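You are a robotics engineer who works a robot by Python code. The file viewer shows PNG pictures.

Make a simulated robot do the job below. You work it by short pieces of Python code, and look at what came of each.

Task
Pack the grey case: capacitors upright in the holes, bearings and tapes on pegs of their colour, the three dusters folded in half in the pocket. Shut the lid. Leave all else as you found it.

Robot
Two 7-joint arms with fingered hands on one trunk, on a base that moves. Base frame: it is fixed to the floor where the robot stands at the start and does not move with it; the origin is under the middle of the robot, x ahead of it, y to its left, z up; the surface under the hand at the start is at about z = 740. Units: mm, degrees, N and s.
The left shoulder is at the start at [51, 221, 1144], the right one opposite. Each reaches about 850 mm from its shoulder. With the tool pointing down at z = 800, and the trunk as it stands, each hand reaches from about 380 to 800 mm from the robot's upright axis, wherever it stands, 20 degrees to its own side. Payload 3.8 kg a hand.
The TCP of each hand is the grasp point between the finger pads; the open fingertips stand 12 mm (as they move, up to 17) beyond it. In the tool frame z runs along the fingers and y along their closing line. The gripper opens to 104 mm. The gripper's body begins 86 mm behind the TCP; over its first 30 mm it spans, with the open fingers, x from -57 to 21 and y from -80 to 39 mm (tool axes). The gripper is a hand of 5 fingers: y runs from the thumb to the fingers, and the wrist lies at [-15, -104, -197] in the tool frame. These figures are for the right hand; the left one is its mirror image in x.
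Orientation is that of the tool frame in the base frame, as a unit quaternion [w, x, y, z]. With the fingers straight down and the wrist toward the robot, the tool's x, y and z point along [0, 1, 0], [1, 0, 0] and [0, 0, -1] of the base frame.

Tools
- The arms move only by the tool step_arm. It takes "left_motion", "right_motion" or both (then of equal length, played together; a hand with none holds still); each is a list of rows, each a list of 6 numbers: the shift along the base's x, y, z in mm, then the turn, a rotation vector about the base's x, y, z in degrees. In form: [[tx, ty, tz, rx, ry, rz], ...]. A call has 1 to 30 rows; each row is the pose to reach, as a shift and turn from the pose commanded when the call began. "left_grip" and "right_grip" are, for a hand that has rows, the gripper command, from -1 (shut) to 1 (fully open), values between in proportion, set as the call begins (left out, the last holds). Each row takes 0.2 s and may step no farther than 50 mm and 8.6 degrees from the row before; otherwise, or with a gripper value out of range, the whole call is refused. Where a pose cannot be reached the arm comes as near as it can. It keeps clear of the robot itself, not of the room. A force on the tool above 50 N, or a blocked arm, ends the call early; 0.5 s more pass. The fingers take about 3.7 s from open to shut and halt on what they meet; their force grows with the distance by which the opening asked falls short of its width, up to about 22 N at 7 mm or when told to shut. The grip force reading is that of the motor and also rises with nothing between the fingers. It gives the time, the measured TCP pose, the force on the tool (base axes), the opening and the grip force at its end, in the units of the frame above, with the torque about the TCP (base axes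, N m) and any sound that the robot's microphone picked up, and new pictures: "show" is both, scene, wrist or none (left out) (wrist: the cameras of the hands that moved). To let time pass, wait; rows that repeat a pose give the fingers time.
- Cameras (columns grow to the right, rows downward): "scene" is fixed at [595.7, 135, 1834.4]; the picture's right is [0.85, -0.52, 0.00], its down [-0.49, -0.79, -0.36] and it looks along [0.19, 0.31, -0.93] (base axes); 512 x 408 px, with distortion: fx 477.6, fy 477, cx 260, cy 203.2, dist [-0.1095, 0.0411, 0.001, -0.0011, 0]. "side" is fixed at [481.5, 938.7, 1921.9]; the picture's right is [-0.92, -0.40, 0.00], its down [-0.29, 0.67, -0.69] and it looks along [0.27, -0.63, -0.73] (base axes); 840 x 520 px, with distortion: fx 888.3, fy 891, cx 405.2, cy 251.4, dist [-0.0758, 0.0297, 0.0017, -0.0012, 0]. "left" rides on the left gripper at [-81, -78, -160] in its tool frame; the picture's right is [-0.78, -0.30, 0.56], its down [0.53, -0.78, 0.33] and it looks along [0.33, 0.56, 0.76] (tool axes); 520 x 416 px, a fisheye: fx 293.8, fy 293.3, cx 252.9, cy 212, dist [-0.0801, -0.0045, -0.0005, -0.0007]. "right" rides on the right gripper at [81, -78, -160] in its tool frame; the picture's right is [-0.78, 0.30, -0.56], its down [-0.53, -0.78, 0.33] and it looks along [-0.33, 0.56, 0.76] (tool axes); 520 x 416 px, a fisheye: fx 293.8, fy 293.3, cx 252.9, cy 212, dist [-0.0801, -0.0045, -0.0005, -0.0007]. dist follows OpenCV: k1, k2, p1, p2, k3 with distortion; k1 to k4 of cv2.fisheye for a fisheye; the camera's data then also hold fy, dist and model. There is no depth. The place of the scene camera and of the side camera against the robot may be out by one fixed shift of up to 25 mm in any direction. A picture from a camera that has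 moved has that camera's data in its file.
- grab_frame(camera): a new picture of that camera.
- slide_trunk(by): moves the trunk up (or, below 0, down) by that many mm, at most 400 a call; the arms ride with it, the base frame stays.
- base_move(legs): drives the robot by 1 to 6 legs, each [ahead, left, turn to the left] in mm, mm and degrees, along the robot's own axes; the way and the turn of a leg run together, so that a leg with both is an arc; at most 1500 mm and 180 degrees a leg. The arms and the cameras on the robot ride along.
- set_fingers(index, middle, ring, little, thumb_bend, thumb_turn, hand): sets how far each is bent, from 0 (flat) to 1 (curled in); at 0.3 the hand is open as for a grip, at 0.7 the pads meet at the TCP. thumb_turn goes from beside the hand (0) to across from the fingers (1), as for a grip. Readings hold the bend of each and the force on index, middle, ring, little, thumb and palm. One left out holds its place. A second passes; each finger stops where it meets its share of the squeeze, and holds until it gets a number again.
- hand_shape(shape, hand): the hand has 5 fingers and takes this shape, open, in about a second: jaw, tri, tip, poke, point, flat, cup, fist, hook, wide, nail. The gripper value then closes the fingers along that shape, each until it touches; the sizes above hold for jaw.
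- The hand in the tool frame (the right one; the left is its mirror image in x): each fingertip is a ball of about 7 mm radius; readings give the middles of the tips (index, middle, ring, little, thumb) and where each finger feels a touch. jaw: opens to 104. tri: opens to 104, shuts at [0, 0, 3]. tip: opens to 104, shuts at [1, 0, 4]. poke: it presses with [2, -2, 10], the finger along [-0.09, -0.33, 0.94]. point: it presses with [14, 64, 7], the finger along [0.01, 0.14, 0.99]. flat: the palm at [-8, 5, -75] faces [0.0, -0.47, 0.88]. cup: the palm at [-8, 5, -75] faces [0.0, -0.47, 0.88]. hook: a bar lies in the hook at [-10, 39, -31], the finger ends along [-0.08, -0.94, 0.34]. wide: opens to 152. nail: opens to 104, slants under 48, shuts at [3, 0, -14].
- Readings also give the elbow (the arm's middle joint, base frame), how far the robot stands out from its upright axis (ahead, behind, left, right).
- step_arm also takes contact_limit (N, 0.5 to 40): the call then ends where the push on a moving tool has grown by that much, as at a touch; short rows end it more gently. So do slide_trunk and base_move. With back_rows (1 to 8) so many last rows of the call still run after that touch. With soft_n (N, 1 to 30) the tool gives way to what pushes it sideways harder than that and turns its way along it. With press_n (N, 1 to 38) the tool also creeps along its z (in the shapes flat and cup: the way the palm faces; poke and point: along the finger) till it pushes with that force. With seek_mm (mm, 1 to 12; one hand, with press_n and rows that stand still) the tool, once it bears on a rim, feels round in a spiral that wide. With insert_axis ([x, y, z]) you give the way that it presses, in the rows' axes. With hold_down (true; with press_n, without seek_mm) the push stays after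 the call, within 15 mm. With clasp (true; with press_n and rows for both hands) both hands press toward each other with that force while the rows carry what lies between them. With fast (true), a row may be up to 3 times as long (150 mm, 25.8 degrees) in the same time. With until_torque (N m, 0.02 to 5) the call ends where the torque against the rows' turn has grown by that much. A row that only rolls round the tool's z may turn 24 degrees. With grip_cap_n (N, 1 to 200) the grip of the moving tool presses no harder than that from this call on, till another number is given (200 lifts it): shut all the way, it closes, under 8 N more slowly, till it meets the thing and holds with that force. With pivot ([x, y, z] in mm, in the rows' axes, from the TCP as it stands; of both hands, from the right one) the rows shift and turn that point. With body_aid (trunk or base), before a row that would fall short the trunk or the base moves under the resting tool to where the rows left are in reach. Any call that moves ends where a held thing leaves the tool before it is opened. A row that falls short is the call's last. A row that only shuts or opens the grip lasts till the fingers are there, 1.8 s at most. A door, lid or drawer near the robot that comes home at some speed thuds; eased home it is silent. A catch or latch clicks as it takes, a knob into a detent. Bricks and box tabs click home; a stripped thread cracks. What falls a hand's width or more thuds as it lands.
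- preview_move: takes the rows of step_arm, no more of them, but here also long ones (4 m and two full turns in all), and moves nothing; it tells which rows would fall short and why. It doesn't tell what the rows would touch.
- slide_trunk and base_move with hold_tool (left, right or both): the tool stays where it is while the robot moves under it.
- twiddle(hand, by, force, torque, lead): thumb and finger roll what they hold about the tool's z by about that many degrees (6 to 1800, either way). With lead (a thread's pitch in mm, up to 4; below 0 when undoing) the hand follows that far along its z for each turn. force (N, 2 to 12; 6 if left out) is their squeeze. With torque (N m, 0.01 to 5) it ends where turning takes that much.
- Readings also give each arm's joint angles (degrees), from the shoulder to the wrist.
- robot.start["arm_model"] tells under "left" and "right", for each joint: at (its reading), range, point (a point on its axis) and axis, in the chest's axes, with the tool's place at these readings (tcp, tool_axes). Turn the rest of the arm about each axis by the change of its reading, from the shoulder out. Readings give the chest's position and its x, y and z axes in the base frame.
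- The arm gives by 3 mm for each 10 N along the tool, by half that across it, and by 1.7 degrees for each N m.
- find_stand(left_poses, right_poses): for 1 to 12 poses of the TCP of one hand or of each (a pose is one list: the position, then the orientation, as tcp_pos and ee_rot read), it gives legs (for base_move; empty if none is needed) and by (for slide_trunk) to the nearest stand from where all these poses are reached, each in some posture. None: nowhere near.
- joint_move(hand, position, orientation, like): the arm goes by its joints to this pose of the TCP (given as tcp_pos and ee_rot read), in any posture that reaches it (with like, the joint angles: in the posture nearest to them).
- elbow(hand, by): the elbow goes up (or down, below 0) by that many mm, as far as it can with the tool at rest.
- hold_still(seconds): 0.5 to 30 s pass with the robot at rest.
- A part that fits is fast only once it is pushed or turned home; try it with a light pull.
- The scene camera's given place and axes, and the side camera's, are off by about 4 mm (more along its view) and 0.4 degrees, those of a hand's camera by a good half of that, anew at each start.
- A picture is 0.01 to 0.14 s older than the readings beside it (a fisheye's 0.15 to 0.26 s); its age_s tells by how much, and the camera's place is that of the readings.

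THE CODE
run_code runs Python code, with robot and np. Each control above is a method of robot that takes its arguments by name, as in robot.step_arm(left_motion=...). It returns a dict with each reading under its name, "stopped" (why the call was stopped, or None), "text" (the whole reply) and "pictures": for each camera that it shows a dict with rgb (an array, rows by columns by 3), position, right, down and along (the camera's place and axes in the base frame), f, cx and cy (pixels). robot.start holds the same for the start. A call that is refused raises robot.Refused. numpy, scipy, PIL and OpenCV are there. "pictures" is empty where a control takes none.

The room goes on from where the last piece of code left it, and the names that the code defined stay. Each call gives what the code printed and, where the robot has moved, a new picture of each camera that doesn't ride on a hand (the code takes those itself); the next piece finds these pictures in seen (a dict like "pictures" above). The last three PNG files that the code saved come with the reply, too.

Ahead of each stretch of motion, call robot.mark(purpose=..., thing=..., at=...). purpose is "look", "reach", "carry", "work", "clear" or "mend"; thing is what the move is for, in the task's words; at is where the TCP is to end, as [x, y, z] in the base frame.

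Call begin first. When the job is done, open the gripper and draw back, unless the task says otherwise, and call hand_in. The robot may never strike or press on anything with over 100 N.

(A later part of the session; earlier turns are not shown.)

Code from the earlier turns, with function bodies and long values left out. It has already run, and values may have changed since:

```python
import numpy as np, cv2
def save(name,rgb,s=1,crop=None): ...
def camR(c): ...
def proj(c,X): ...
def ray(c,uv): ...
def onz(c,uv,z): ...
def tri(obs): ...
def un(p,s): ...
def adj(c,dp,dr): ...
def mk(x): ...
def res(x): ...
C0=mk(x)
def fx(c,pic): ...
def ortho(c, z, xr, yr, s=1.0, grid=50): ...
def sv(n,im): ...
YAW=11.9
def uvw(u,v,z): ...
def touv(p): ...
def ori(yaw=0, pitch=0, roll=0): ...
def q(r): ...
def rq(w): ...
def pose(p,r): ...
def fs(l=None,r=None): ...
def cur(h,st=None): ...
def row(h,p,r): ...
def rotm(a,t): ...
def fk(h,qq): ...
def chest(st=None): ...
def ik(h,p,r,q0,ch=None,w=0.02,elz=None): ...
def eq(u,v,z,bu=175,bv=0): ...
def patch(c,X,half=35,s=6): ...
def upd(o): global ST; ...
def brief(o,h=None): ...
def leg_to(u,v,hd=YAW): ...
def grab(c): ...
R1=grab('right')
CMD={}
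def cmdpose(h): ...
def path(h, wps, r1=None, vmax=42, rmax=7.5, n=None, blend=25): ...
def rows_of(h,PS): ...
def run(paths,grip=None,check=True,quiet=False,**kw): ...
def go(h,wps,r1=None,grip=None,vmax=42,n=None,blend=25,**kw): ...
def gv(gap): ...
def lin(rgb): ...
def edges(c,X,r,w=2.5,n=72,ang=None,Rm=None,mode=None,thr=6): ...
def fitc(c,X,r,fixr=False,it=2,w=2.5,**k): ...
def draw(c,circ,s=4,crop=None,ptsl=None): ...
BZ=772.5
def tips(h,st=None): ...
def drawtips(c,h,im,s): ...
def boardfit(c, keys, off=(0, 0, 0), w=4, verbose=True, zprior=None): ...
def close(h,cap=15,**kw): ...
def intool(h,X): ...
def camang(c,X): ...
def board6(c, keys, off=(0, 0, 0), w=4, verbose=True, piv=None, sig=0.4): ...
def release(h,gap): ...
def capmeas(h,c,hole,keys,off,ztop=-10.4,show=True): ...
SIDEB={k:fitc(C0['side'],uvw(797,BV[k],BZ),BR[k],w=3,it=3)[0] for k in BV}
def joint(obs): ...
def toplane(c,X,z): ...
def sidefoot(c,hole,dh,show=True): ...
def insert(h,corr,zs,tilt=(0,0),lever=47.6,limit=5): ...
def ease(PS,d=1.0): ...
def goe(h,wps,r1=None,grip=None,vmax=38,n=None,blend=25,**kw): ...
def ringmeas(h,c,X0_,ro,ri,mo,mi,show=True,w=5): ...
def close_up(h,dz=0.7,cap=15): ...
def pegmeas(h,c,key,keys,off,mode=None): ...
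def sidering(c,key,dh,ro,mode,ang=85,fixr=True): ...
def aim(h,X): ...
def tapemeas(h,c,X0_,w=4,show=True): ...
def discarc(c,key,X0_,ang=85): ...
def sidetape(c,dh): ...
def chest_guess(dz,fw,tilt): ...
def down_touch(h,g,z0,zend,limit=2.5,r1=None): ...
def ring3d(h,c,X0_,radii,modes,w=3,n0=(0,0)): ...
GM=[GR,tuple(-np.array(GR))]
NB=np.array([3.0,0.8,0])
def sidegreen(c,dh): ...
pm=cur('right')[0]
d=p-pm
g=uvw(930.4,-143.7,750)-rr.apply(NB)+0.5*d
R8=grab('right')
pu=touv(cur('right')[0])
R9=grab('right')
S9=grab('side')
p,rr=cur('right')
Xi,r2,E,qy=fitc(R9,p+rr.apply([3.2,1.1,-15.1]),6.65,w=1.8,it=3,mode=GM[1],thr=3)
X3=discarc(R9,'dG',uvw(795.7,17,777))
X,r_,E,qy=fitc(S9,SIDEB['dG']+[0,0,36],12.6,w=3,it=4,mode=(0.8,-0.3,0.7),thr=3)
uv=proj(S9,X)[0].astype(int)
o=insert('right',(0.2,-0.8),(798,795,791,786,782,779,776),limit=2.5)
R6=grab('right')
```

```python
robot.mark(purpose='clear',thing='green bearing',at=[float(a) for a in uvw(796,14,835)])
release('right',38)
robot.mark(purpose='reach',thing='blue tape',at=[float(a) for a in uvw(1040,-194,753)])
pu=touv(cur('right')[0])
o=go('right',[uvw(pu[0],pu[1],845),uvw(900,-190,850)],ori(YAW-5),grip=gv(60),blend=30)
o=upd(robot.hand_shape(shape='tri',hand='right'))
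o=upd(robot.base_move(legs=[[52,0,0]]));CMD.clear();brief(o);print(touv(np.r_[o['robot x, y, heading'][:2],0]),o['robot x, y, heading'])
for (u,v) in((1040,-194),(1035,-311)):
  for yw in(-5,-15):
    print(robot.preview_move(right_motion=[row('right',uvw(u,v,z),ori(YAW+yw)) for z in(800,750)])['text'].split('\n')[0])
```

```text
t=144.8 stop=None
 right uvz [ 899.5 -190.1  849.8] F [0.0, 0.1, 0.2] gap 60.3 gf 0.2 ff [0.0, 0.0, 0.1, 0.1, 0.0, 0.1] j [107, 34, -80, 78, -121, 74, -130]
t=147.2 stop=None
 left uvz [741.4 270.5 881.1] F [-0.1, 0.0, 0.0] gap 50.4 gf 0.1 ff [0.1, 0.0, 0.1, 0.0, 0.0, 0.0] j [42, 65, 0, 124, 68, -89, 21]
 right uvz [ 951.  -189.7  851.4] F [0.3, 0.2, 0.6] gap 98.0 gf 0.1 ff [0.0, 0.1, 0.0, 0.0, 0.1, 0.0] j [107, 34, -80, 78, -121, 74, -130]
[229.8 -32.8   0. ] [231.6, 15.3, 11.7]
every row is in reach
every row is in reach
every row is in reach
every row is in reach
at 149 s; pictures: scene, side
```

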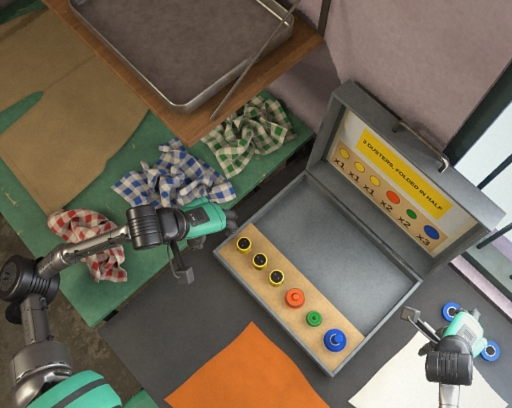

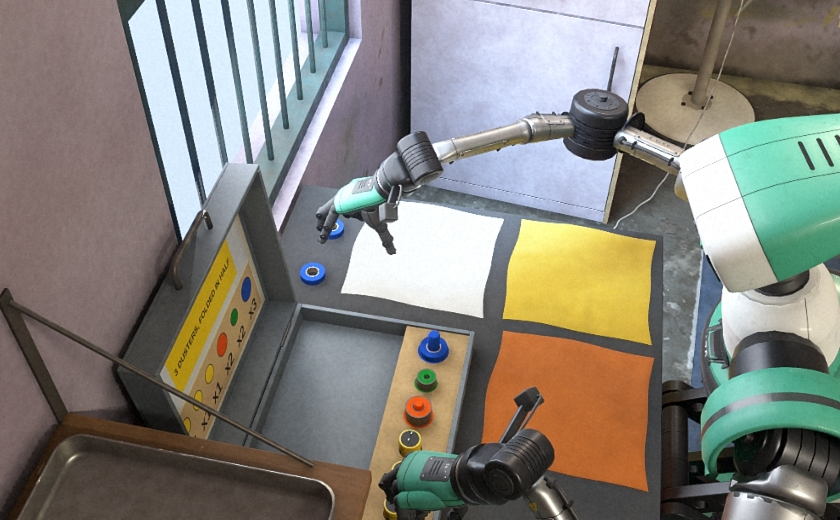

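```python
R7=grab('right');save('right.png',R7['rgb'],2.5)
for z in(738,760,780,800,820):
    print(z,'scene',touv(onz(C0['scene'],un((1440,878),3),z)[0]),touv(onz(C0['scene'],un((1440,860),3),z)[0]),'R1',touv(onz(R1,un((640,415),2.5),z)[0]),touv(onz(R1,un((645,405),2.5),z)[0]),'side',touv(onz(C0['side'],un((600,378),2),z)[0]))
```

```text
738 scene [1125.8 -217.1  738. ] [1137.1 -208.3  738. ] R1 [1139.3 -179.3  738. ] [1154.2 -179.9  738. ] side [1125.7 -411.2  738. ]
760 scene [1115.6 -212.7  760. ] [1126.7 -204.1  760. ] R1 [1117.6 -171.4  760. ] [1131.8 -172.   760. ] side [1117.1 -388.3  760. ]
780 scene [1106.3 -208.8  780. ] [1117.1 -200.4  780. ] R1 [1097.9 -164.2  780. ] [1111.5 -164.8  780. ] side [1109.4 -367.5  780. ]
800 scene [1096.9 -204.9  800. ] [1107.6 -196.6  800. ] R1 [1078.2 -157.   800. ] [1091.2 -157.6  800. ] side [1101.6 -346.8  800. ]
820 scene [1087.6 -201.   820. ] [1098.1 -192.8  820. ] R1 [1058.5 -149.8  820. ] [1070.9 -150.3  820. ] side [1093.8 -326.   820. ]
at 151 s; pictures: right.png
```

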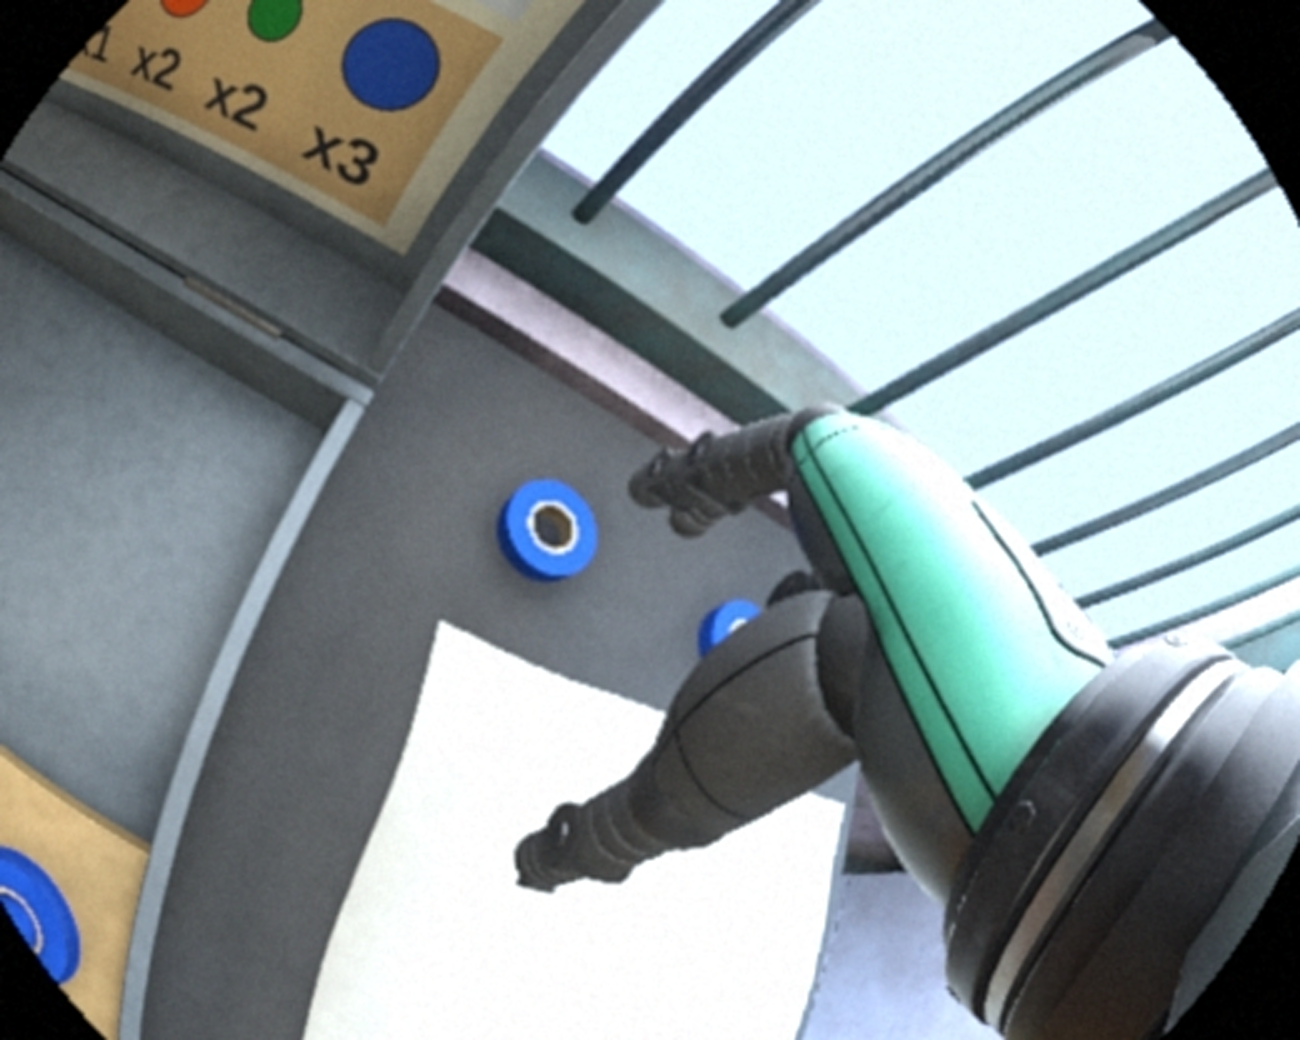

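```python
o=goe('right',[uvw(1030,-194,830),uvw(1038,-194,788)],ori(YAW-5),grip=gv(60),vmax=22)
R7=grab('right');save('right.png',R7['rgb'],2.5)
for z in(751,757,754): Xo,r2=tapemeas('right',R7,uvw(1040,-193,z),w=5)
```

```text
t=155.2 stop=None
 right uvz [1039.6 -194.   786.3] F [-0.2, -0.2, 0.2] gap 60.3 gf 0.1 ff [0.0, 0.0, 0.0, 0.0, 0.0, 0.1] j [104, 15, -80, 38, -118, 59, -147]
white [1041.8 -195.3  751. ] 12.18 (72, 0.1) outer [1041.9 -195.2  751. ] 21.67 (72, 0.08) tool [-1.   2.3 35.3]
white [1039.5 -192.6  757. ] 11.8 (72, 0.1) outer [1039.6 -192.5  757. ] 21.0 (72, 0.08) tool [ 1.5 -0.1 29.3]
white [1040.7 -193.9  754. ] 11.99 (72, 0.1) outer [1040.8 -193.9  754. ] 21.33 (72, 0.08) tool [ 0.2  1.1 32.3]
at 155 s; pictures: scene, side, right.png, a.png
```

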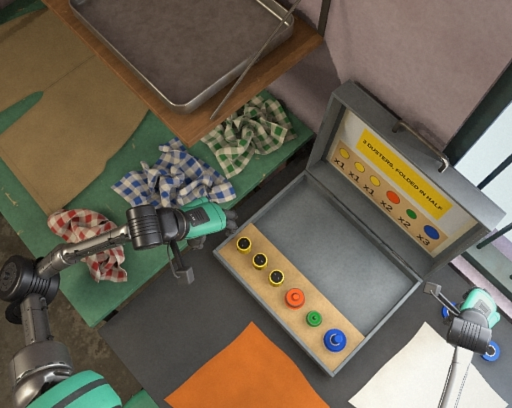

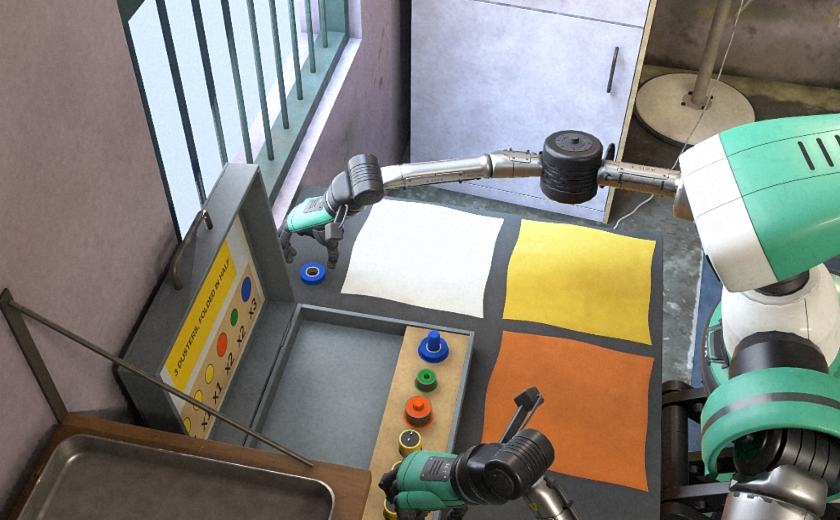

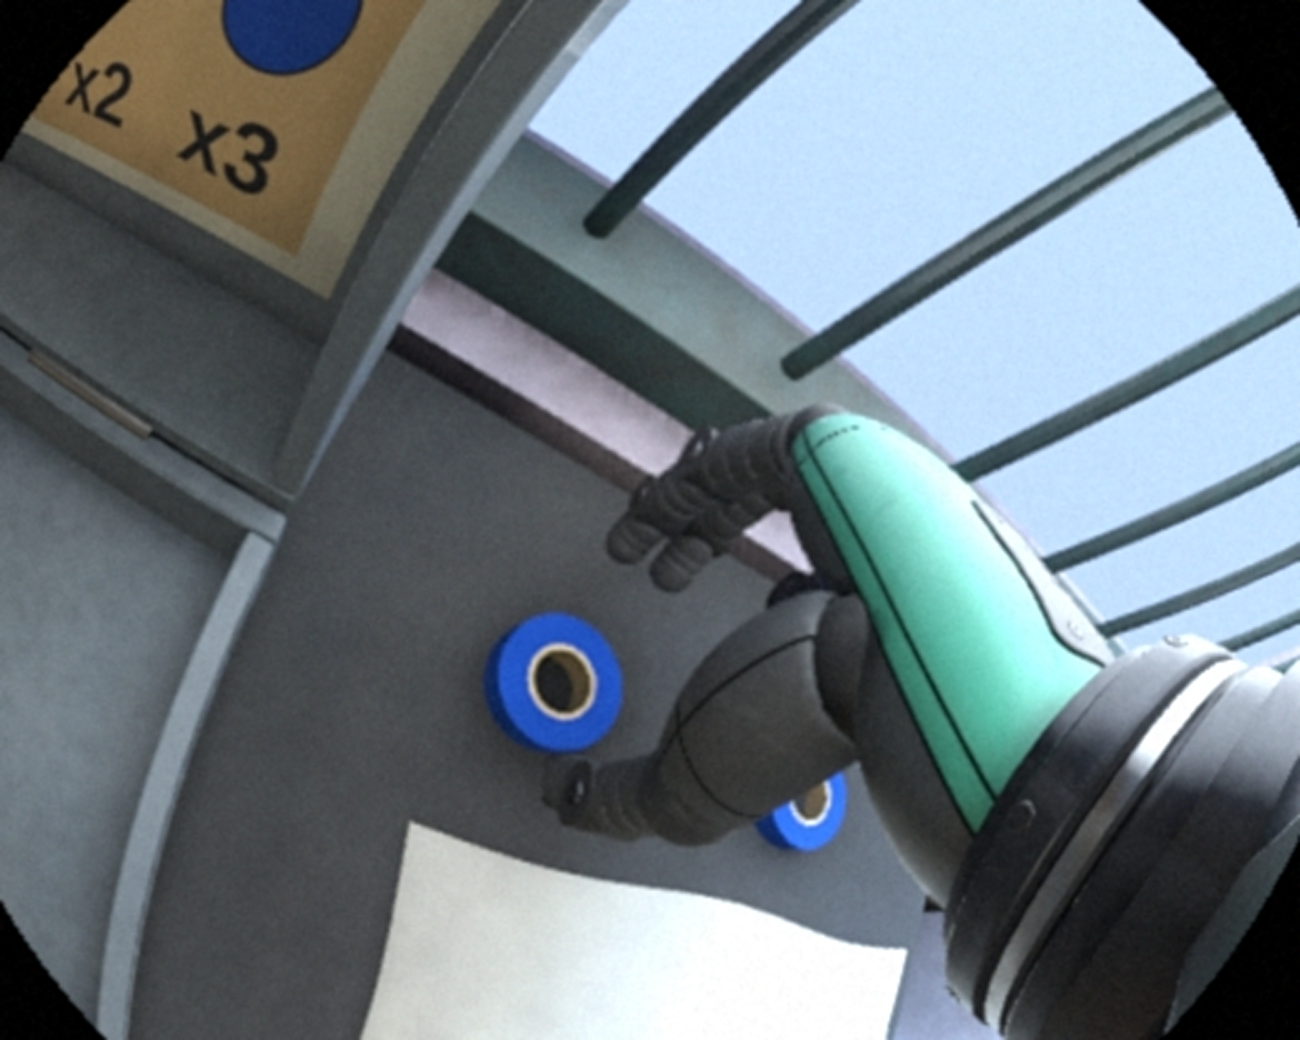

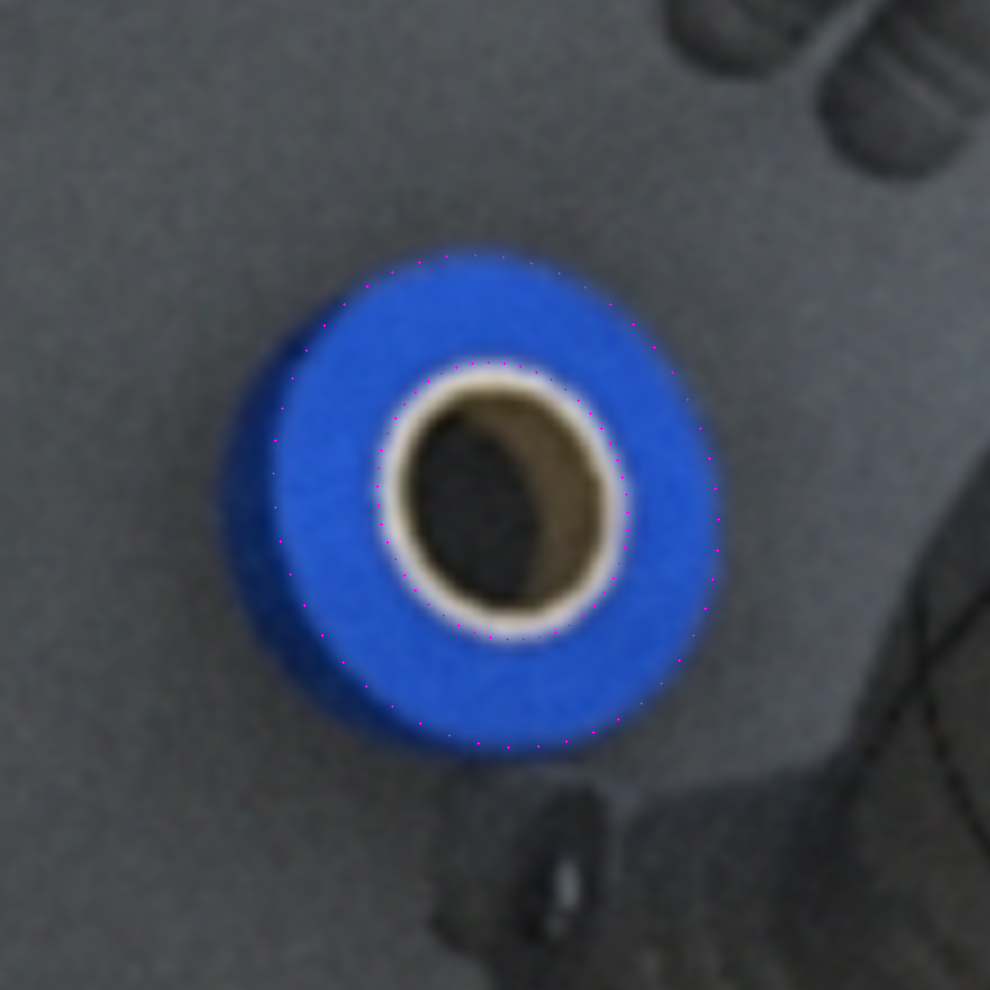

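```python
def tape_cycle(X):
    g=aim('right',X)
    o=down_touch('right',g,758,748)
    assert 749<o['right_tcp_pos'][2]<758
    o=close_up('right',dz=0.3);print(o['right_fingertips'],o['right_touch'])
    robot.mark(purpose='carry',thing='blue tape',at=[float(a) for a in uvw(795,-48,803)])
    pu=touv(cur('right')[0])
    o=goe('right',[uvw(pu[0]-3,pu[1],800),uvw(880,-110,856),uvw(PB[0],PB[1],857),uvw(PB[0],PB[1],839)],ori(YAW+12),vmax=38,blend=30)
    R9=grab('right');S9=grab('side');save('right.png',R9['rgb'],2.5)
    p,rr=cur('right')
    Xo,r2=tapemeas('right',R9,p+rr.apply([0.5,1.6,0.3]),w=3)
    X3=discarc(R9,'dB',uvw(796,-47,777))
    Xs=sidetape(S9,61.5)
    print('hand rel',touv(Xo-X3))
    print(joint([(R9,X3,toplane(R9,Xo,X3[2]),1),(S9,SIDEB['dB'],toplane(S9,Xs,BZ),1)]))
PB=(794.5,-48)
tape_cycle(uvw(1041.2,-194.6,753))
```

```text
t=157.6 stop=stopped in row 5 (right hand): the force on the tool changed by as much as was asked; the commanded pose now lies on the row's line, as far along as the tool got
 right uvz [1040.2 -195.5  753.4] F [0.1, 0.1, 0.2] gap 60.0 gf 0.0 ff [0.1, 0.0, 0.0, 0.1, 0.1, 0.0] j [101, 14, -81, 36, -119, 56, -147]
t=159.5 stop=None
 right uvz [1040.1 -195.3  753.3] F [0.0, 0.2, 0.4] gap 36.1 gf 15.3 ff [6.7, 6.3, 0.0, 0.0, 13.3, 0.0] j [101, 14, -81, 36, -119, 56, -147]
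[[9.7, 24.6, 3.4], [-9.0, 22.8, 4.1], [-24.0, -7.5, -60.0], [-35.5, -7.4, -66.7], [0.4, -27.0, 3.2]] [[8.0, 19.7, 4.0], [-6.2, 18.6, 4.0], None, None, [0.8, -22.7, 2.9]]
t=162.1 stop=None
 right uvz [793.8 -47.1 838.7] F [0.3, 0.3, -0.1] gap 35.9 gf 14.9 ff [6.6, 6.6, 0.0, 0.0, 13.4, 0.0] j [107, 34, -82, 110, -123, 81, -115]
white [794.9 -45.5 838.4] 11.9 (72, 0.1) outer [794.5 -45.4 838.4] 21.52 (62, 0.19) tool [1.4 1.4 0.3]
disc arc [793.8 -46.  777. ] (42, 0.26)
side ring [796.6 -49.4 834. ] 12.61 (62, 0.22) rel [-0.1  1.5 61.5]
hand rel [ 1.   0.5 61.4]
(array([ 0.4,  1.1, 61.8]), array([-0.6,  0.4,  0.6, -0.4]))
at 162 s; pictures: scene, side, right.png, a.png, b.png
```

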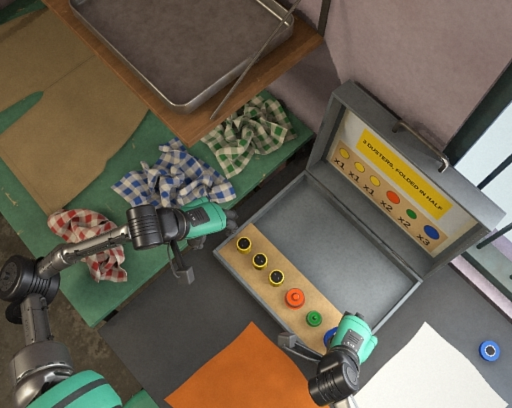

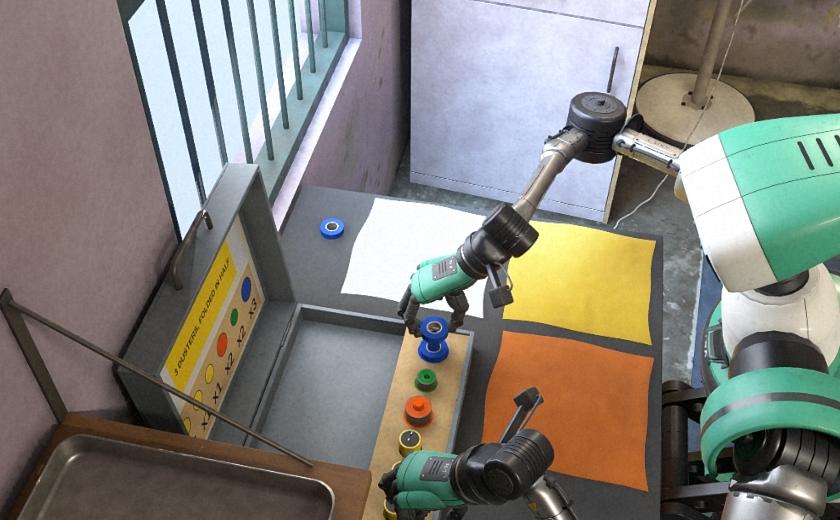

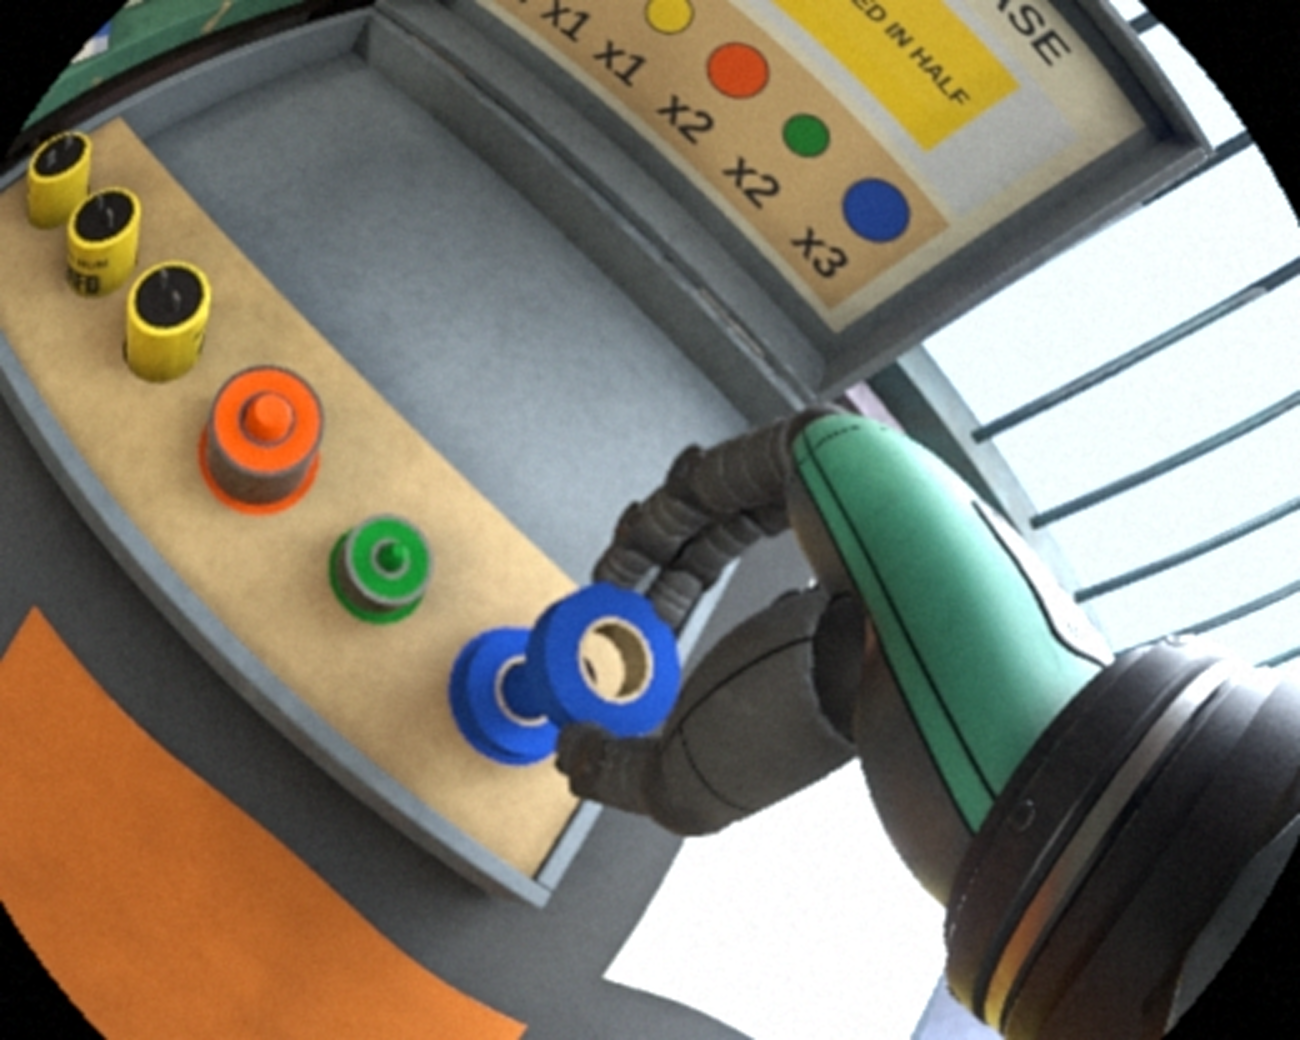

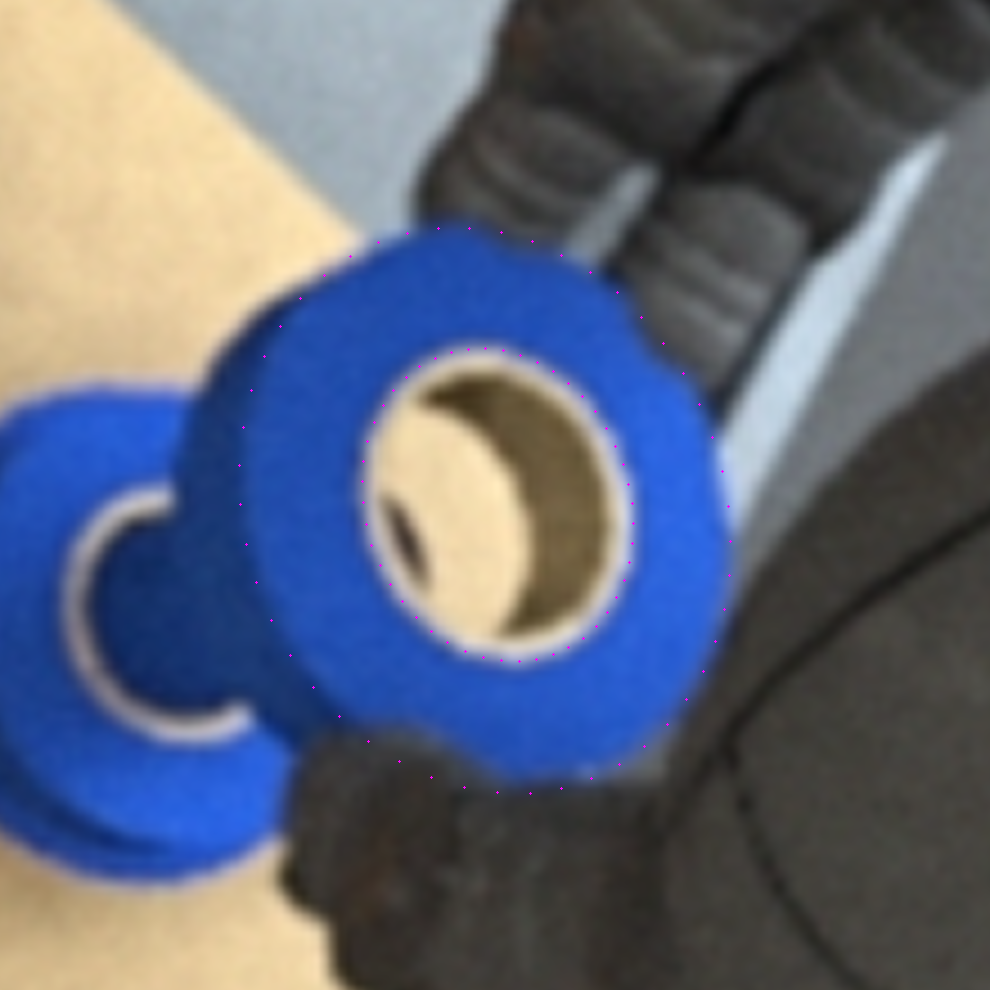

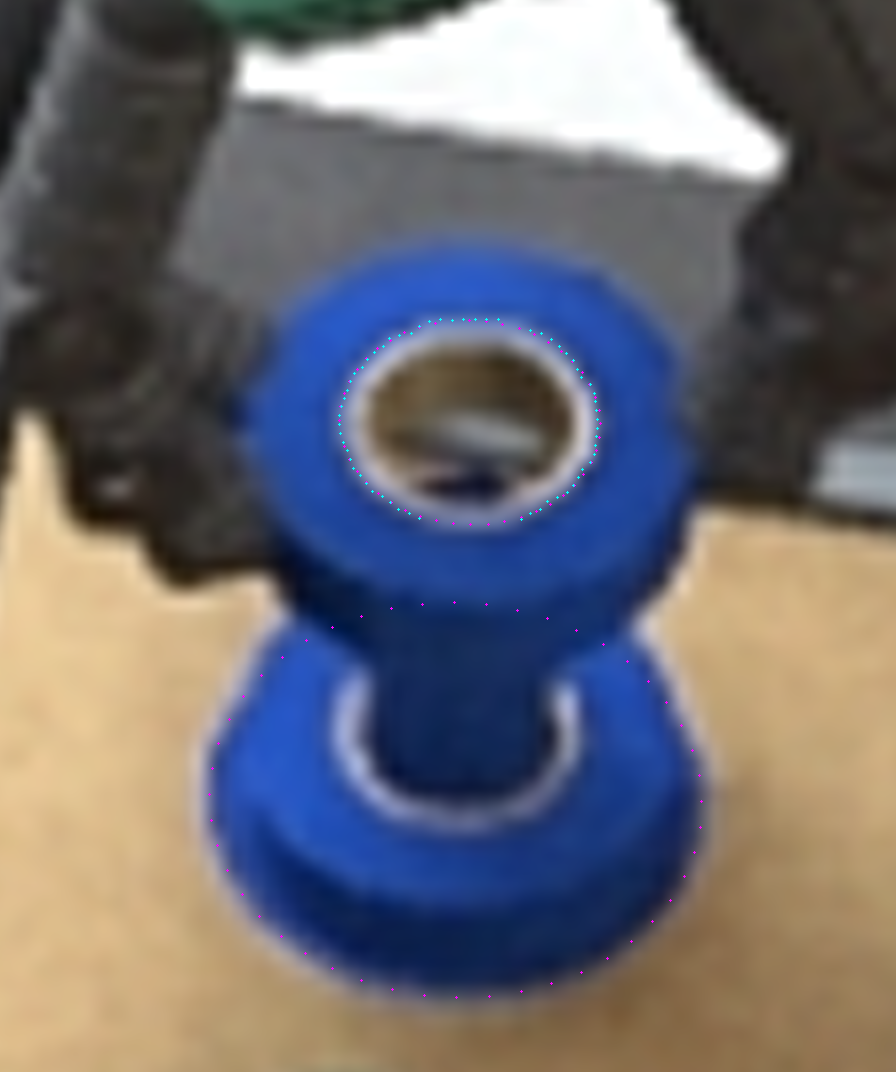

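```python
o=insert('right',(-0.2,-1.0),(834,830,823,812,804,800,796),limit=4)
R6=grab('right');save('right.png',R6['rgb'],5,(160,160,360,360))
```

```text
t=164.6 stop=stopped in row 7 (right hand): the force on the tool changed by as much as was asked; the commanded pose now lies on the row's line, as far along as the tool got
 right uvz [794.2 -48.2 801.2] F [-0.1, 0.5, 0.3] gap 35.9 gf 15.0 ff [6.9, 6.7, 0.1, 0.1, 13.4, 0.1] j [103, 34, -85, 111, -127, 78, -114]
[-0.05, -0.06, -0.03]
at 165 s; pictures: scene, side, right.png
```

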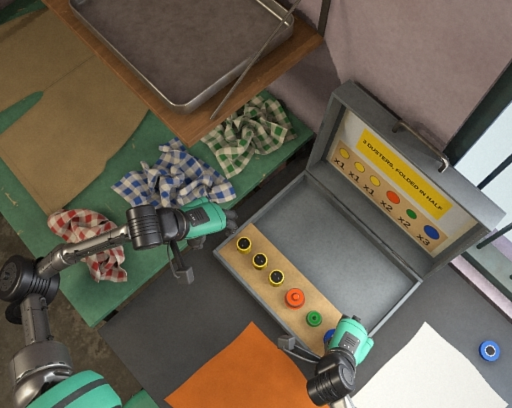

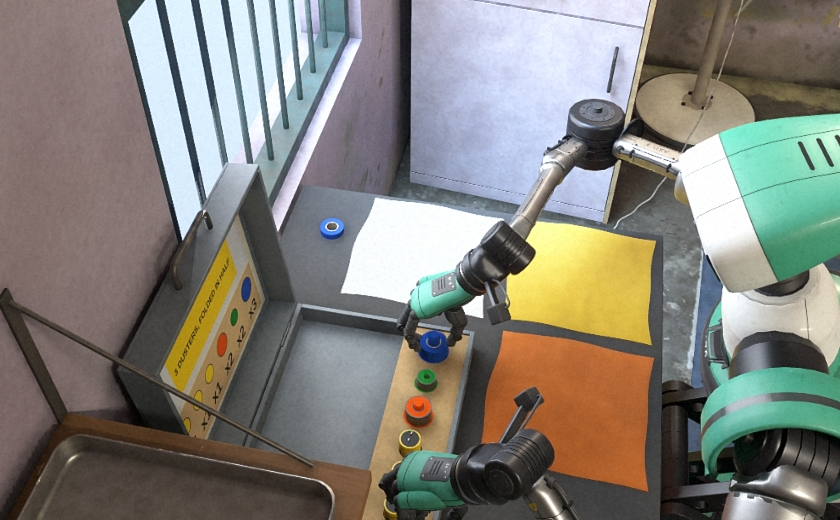

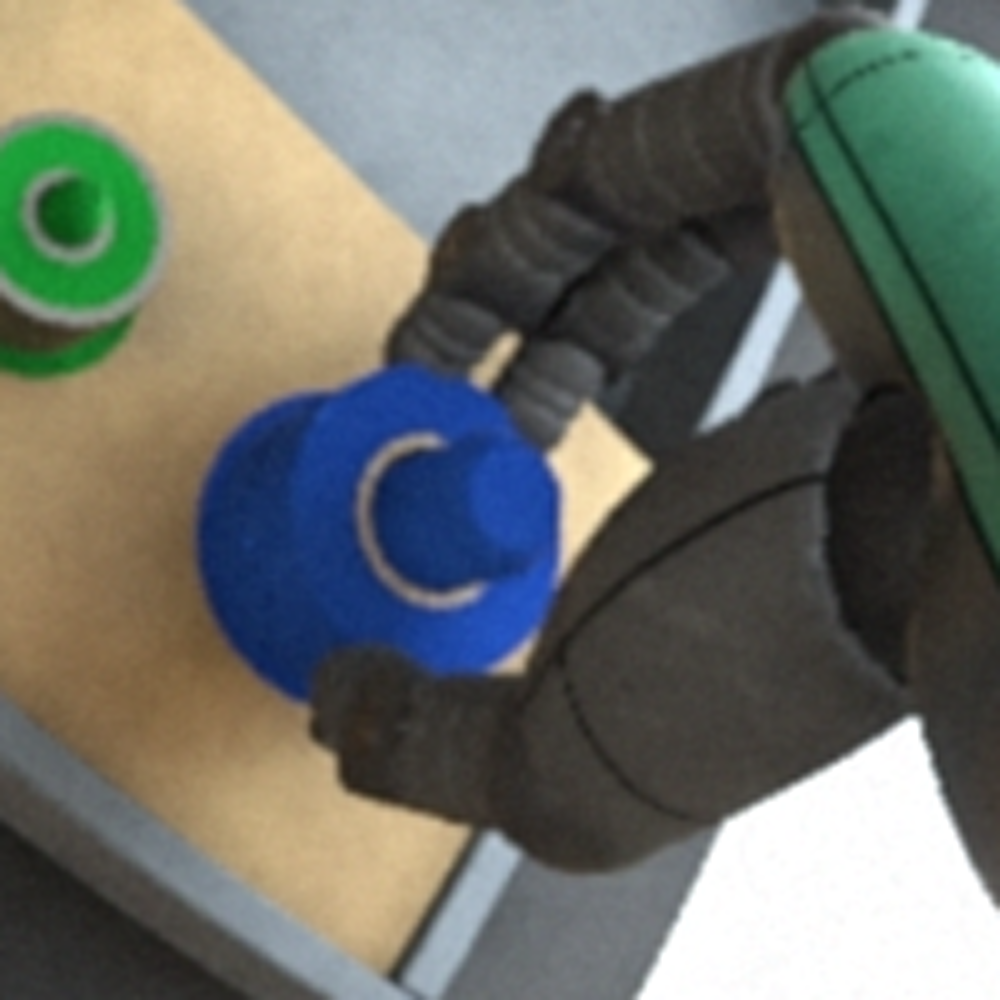

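```python
robot.mark(purpose='clear',thing='blue tape',at=[float(a) for a in uvw(794,-48,850)])
release('right',50)
robot.mark(purpose='reach',thing='blue tape',at=[float(a) for a in uvw(1035,-312,753)])
pu=touv(cur('right')[0])
o=goe('right',[uvw(pu[0],pu[1],856),uvw(1020,-300,830),uvw(1034,-312,786)],ori(YAW-12),grip=gv(60),vmax=38,blend=28)
R7=grab('right');save('right.png',R7['rgb'],2.5)
for z in(750,755,752.5): Xo,r2=tapemeas('right',R7,uvw(1036,-312,z),w=5)
```

```text
t=169.4 stop=None
 right uvz [1033.9 -312.6  785.3] F [0.3, -0.6, -0.1] gap 58.9 gf 0.0 ff [0.0, 0.1, 0.0, 0.0, 0.0, 0.1] j [103, 27, -80, 42, -118, 59, -148]
white [1038.2 -313.3  750. ] 12.26 (72, 0.1) outer [1038.2 -313.3  750. ] 21.88 (72, 0.08) tool [ 0.2  4.5 35.3]
white [1036.5 -310.9  755. ] 11.94 (72, 0.1) outer [1036.6 -310.8  755. ] 21.32 (72, 0.08) tool [ 2.3  2.3 30.3]
white [1037.3 -312.1  752.5] 12.1 (72, 0.1) outer [1037.4 -312.1  752.5] 21.61 (72, 0.08) tool [ 1.2  3.4 32.8]
at 169 s; pictures: scene, side, right.png, a.png
```

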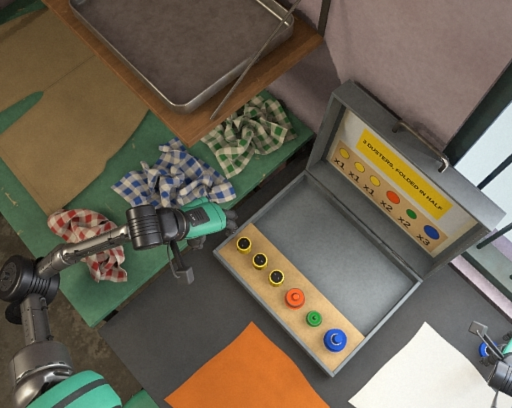

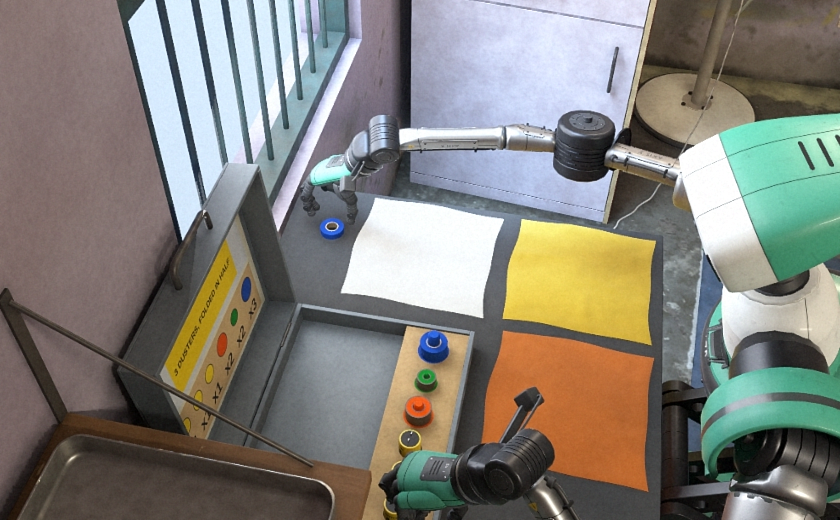

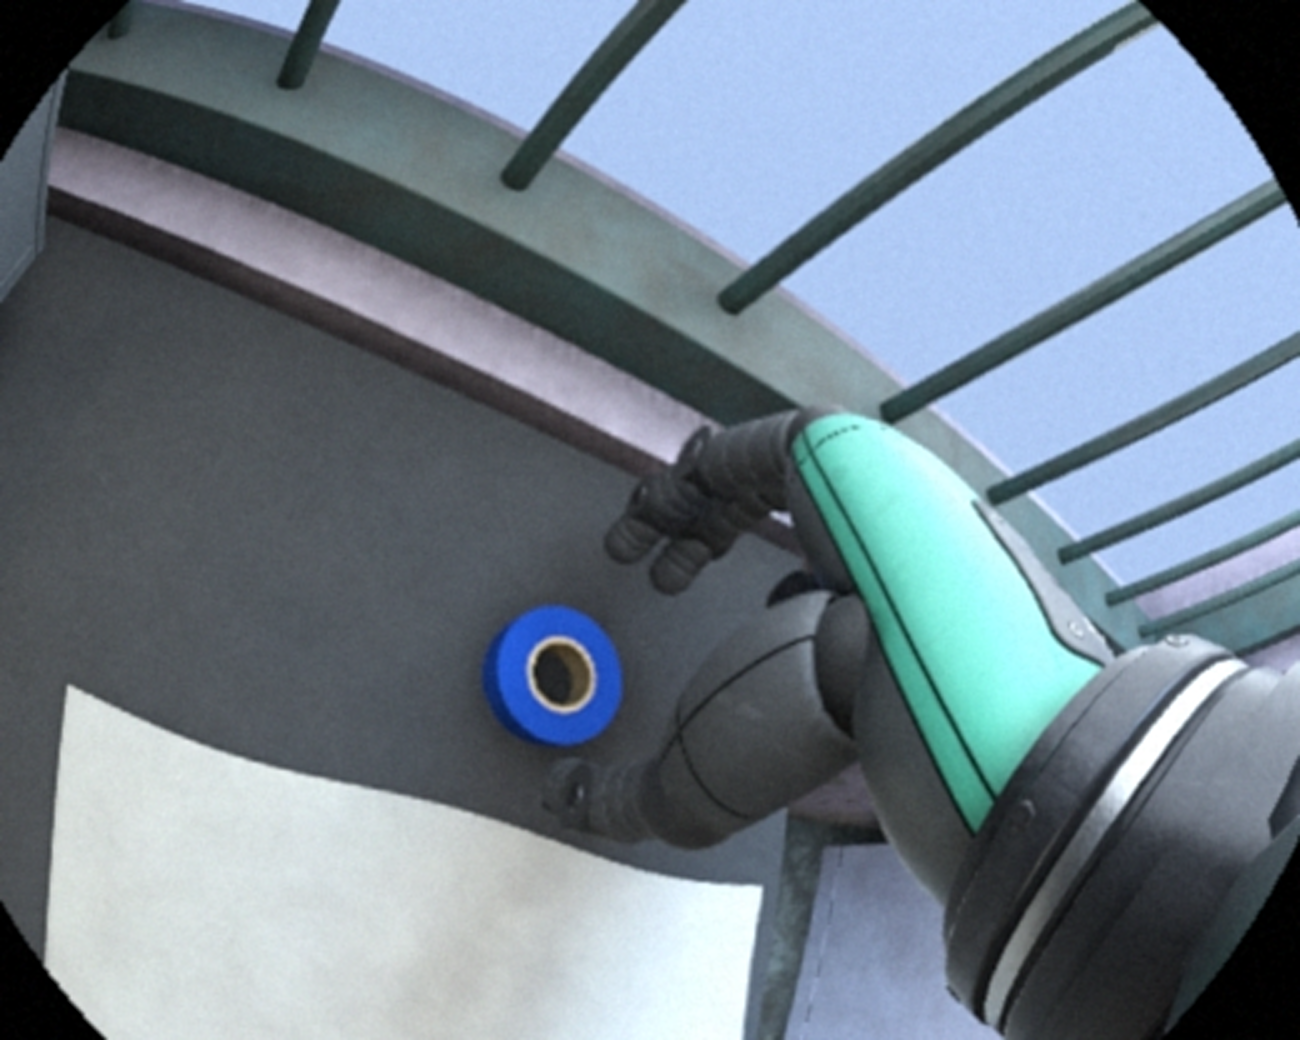

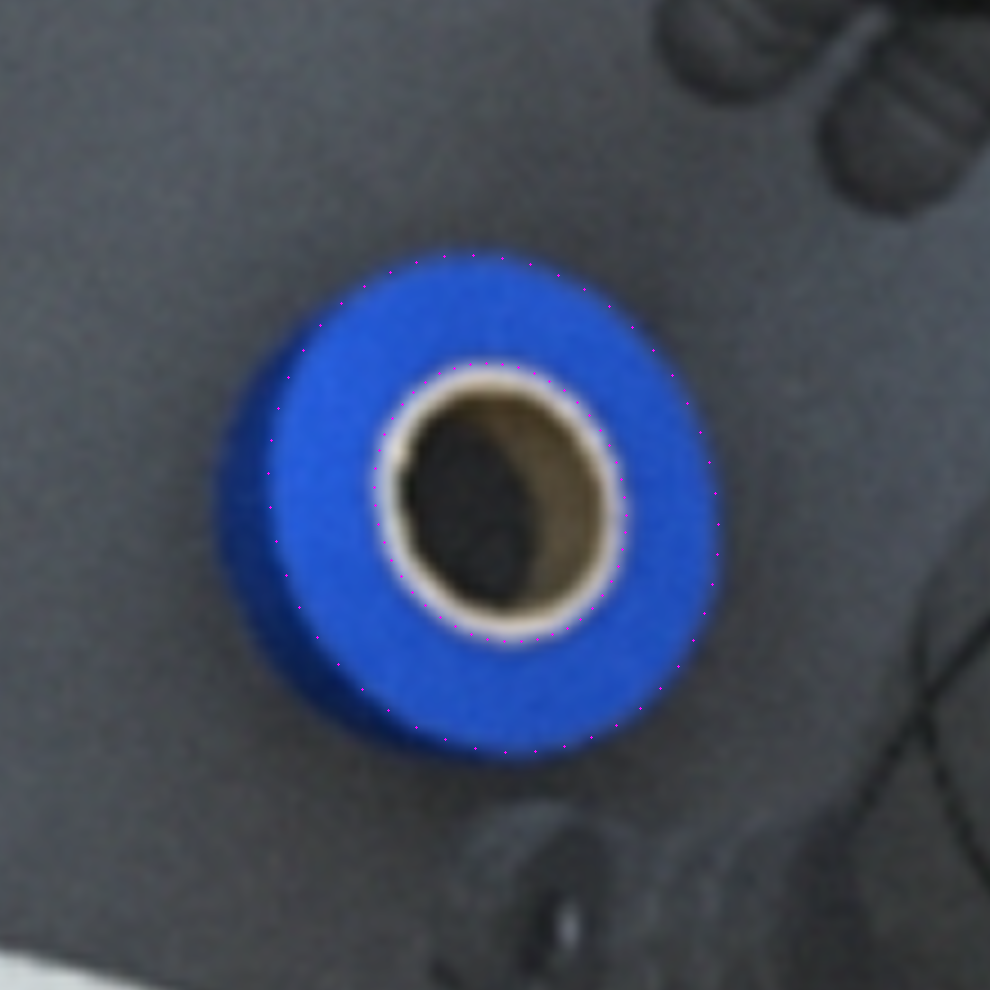

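```python
PB=(794.3,-49)
tape_cycle(uvw(1037.2,-311.8,753))
```

```text
t=171.8 stop=stopped in row 5 (right hand): the force on the tool changed by as much as was asked; the commanded pose now lies on the row's line, as far along as the tool got
 right uvz [1035.5 -311.3  753. ] F [-0.2, 0.1, 1.3] gap 59.8 gf 0.1 ff [0.6, 0.6, 0.0, 0.0, 0.1, 0.0] j [100, 26, -80, 40, -118, 55, -148]
t=174.1 stop=None
 right uvz [1035.  -311.1  753.4] F [0.1, 0.4, 0.5] gap 36.1 gf 15.0 ff [9.1, 5.2, 0.0, 0.0, 13.0, 0.1] j [100, 26, -80, 40, -118, 56, -148]
[[9.4, 22.4, 4.2], [-8.9, 22.5, 3.3], [-24.6, -7.7, -60.9], [-35.7, -7.9, -66.7], [-1.2, -28.7, 3.2]] [[8.3, 20.2, 4.9], [-7.1, 18.7, 2.4], None, None, [0.2, -23.3, 2.6]]
t=177.1 stop=None
 right uvz [793.1 -48.9 839. ] F [-0.1, 0.2, 0.1] gap 35.4 gf 10.7 ff [6.7, 3.8, 0.0, 0.0, 10.4, 0.1] j [106, 34, -81, 111, -123, 81, -116]
white [793.2 -47.7 838.7] 11.98 (72, 0.09) outer [793.1 -47.7 838.7] 21.47 (61, 0.2) tool [1.1 0.4 0.3]
disc arc [795.3 -46.9 777. ] (50, 0.18)
side ring [794.9 -51.6 834. ] 12.8 (71, 0.22) rel [-1.8 -0.7 61.5]
hand rel [-2.1 -0.8 61.7]
(array([-1.7, -1. , 61.1]), array([-0.,  0.,  0., -0.]))
at 177 s; pictures: scene, side, right.png, a.png, b.png
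```

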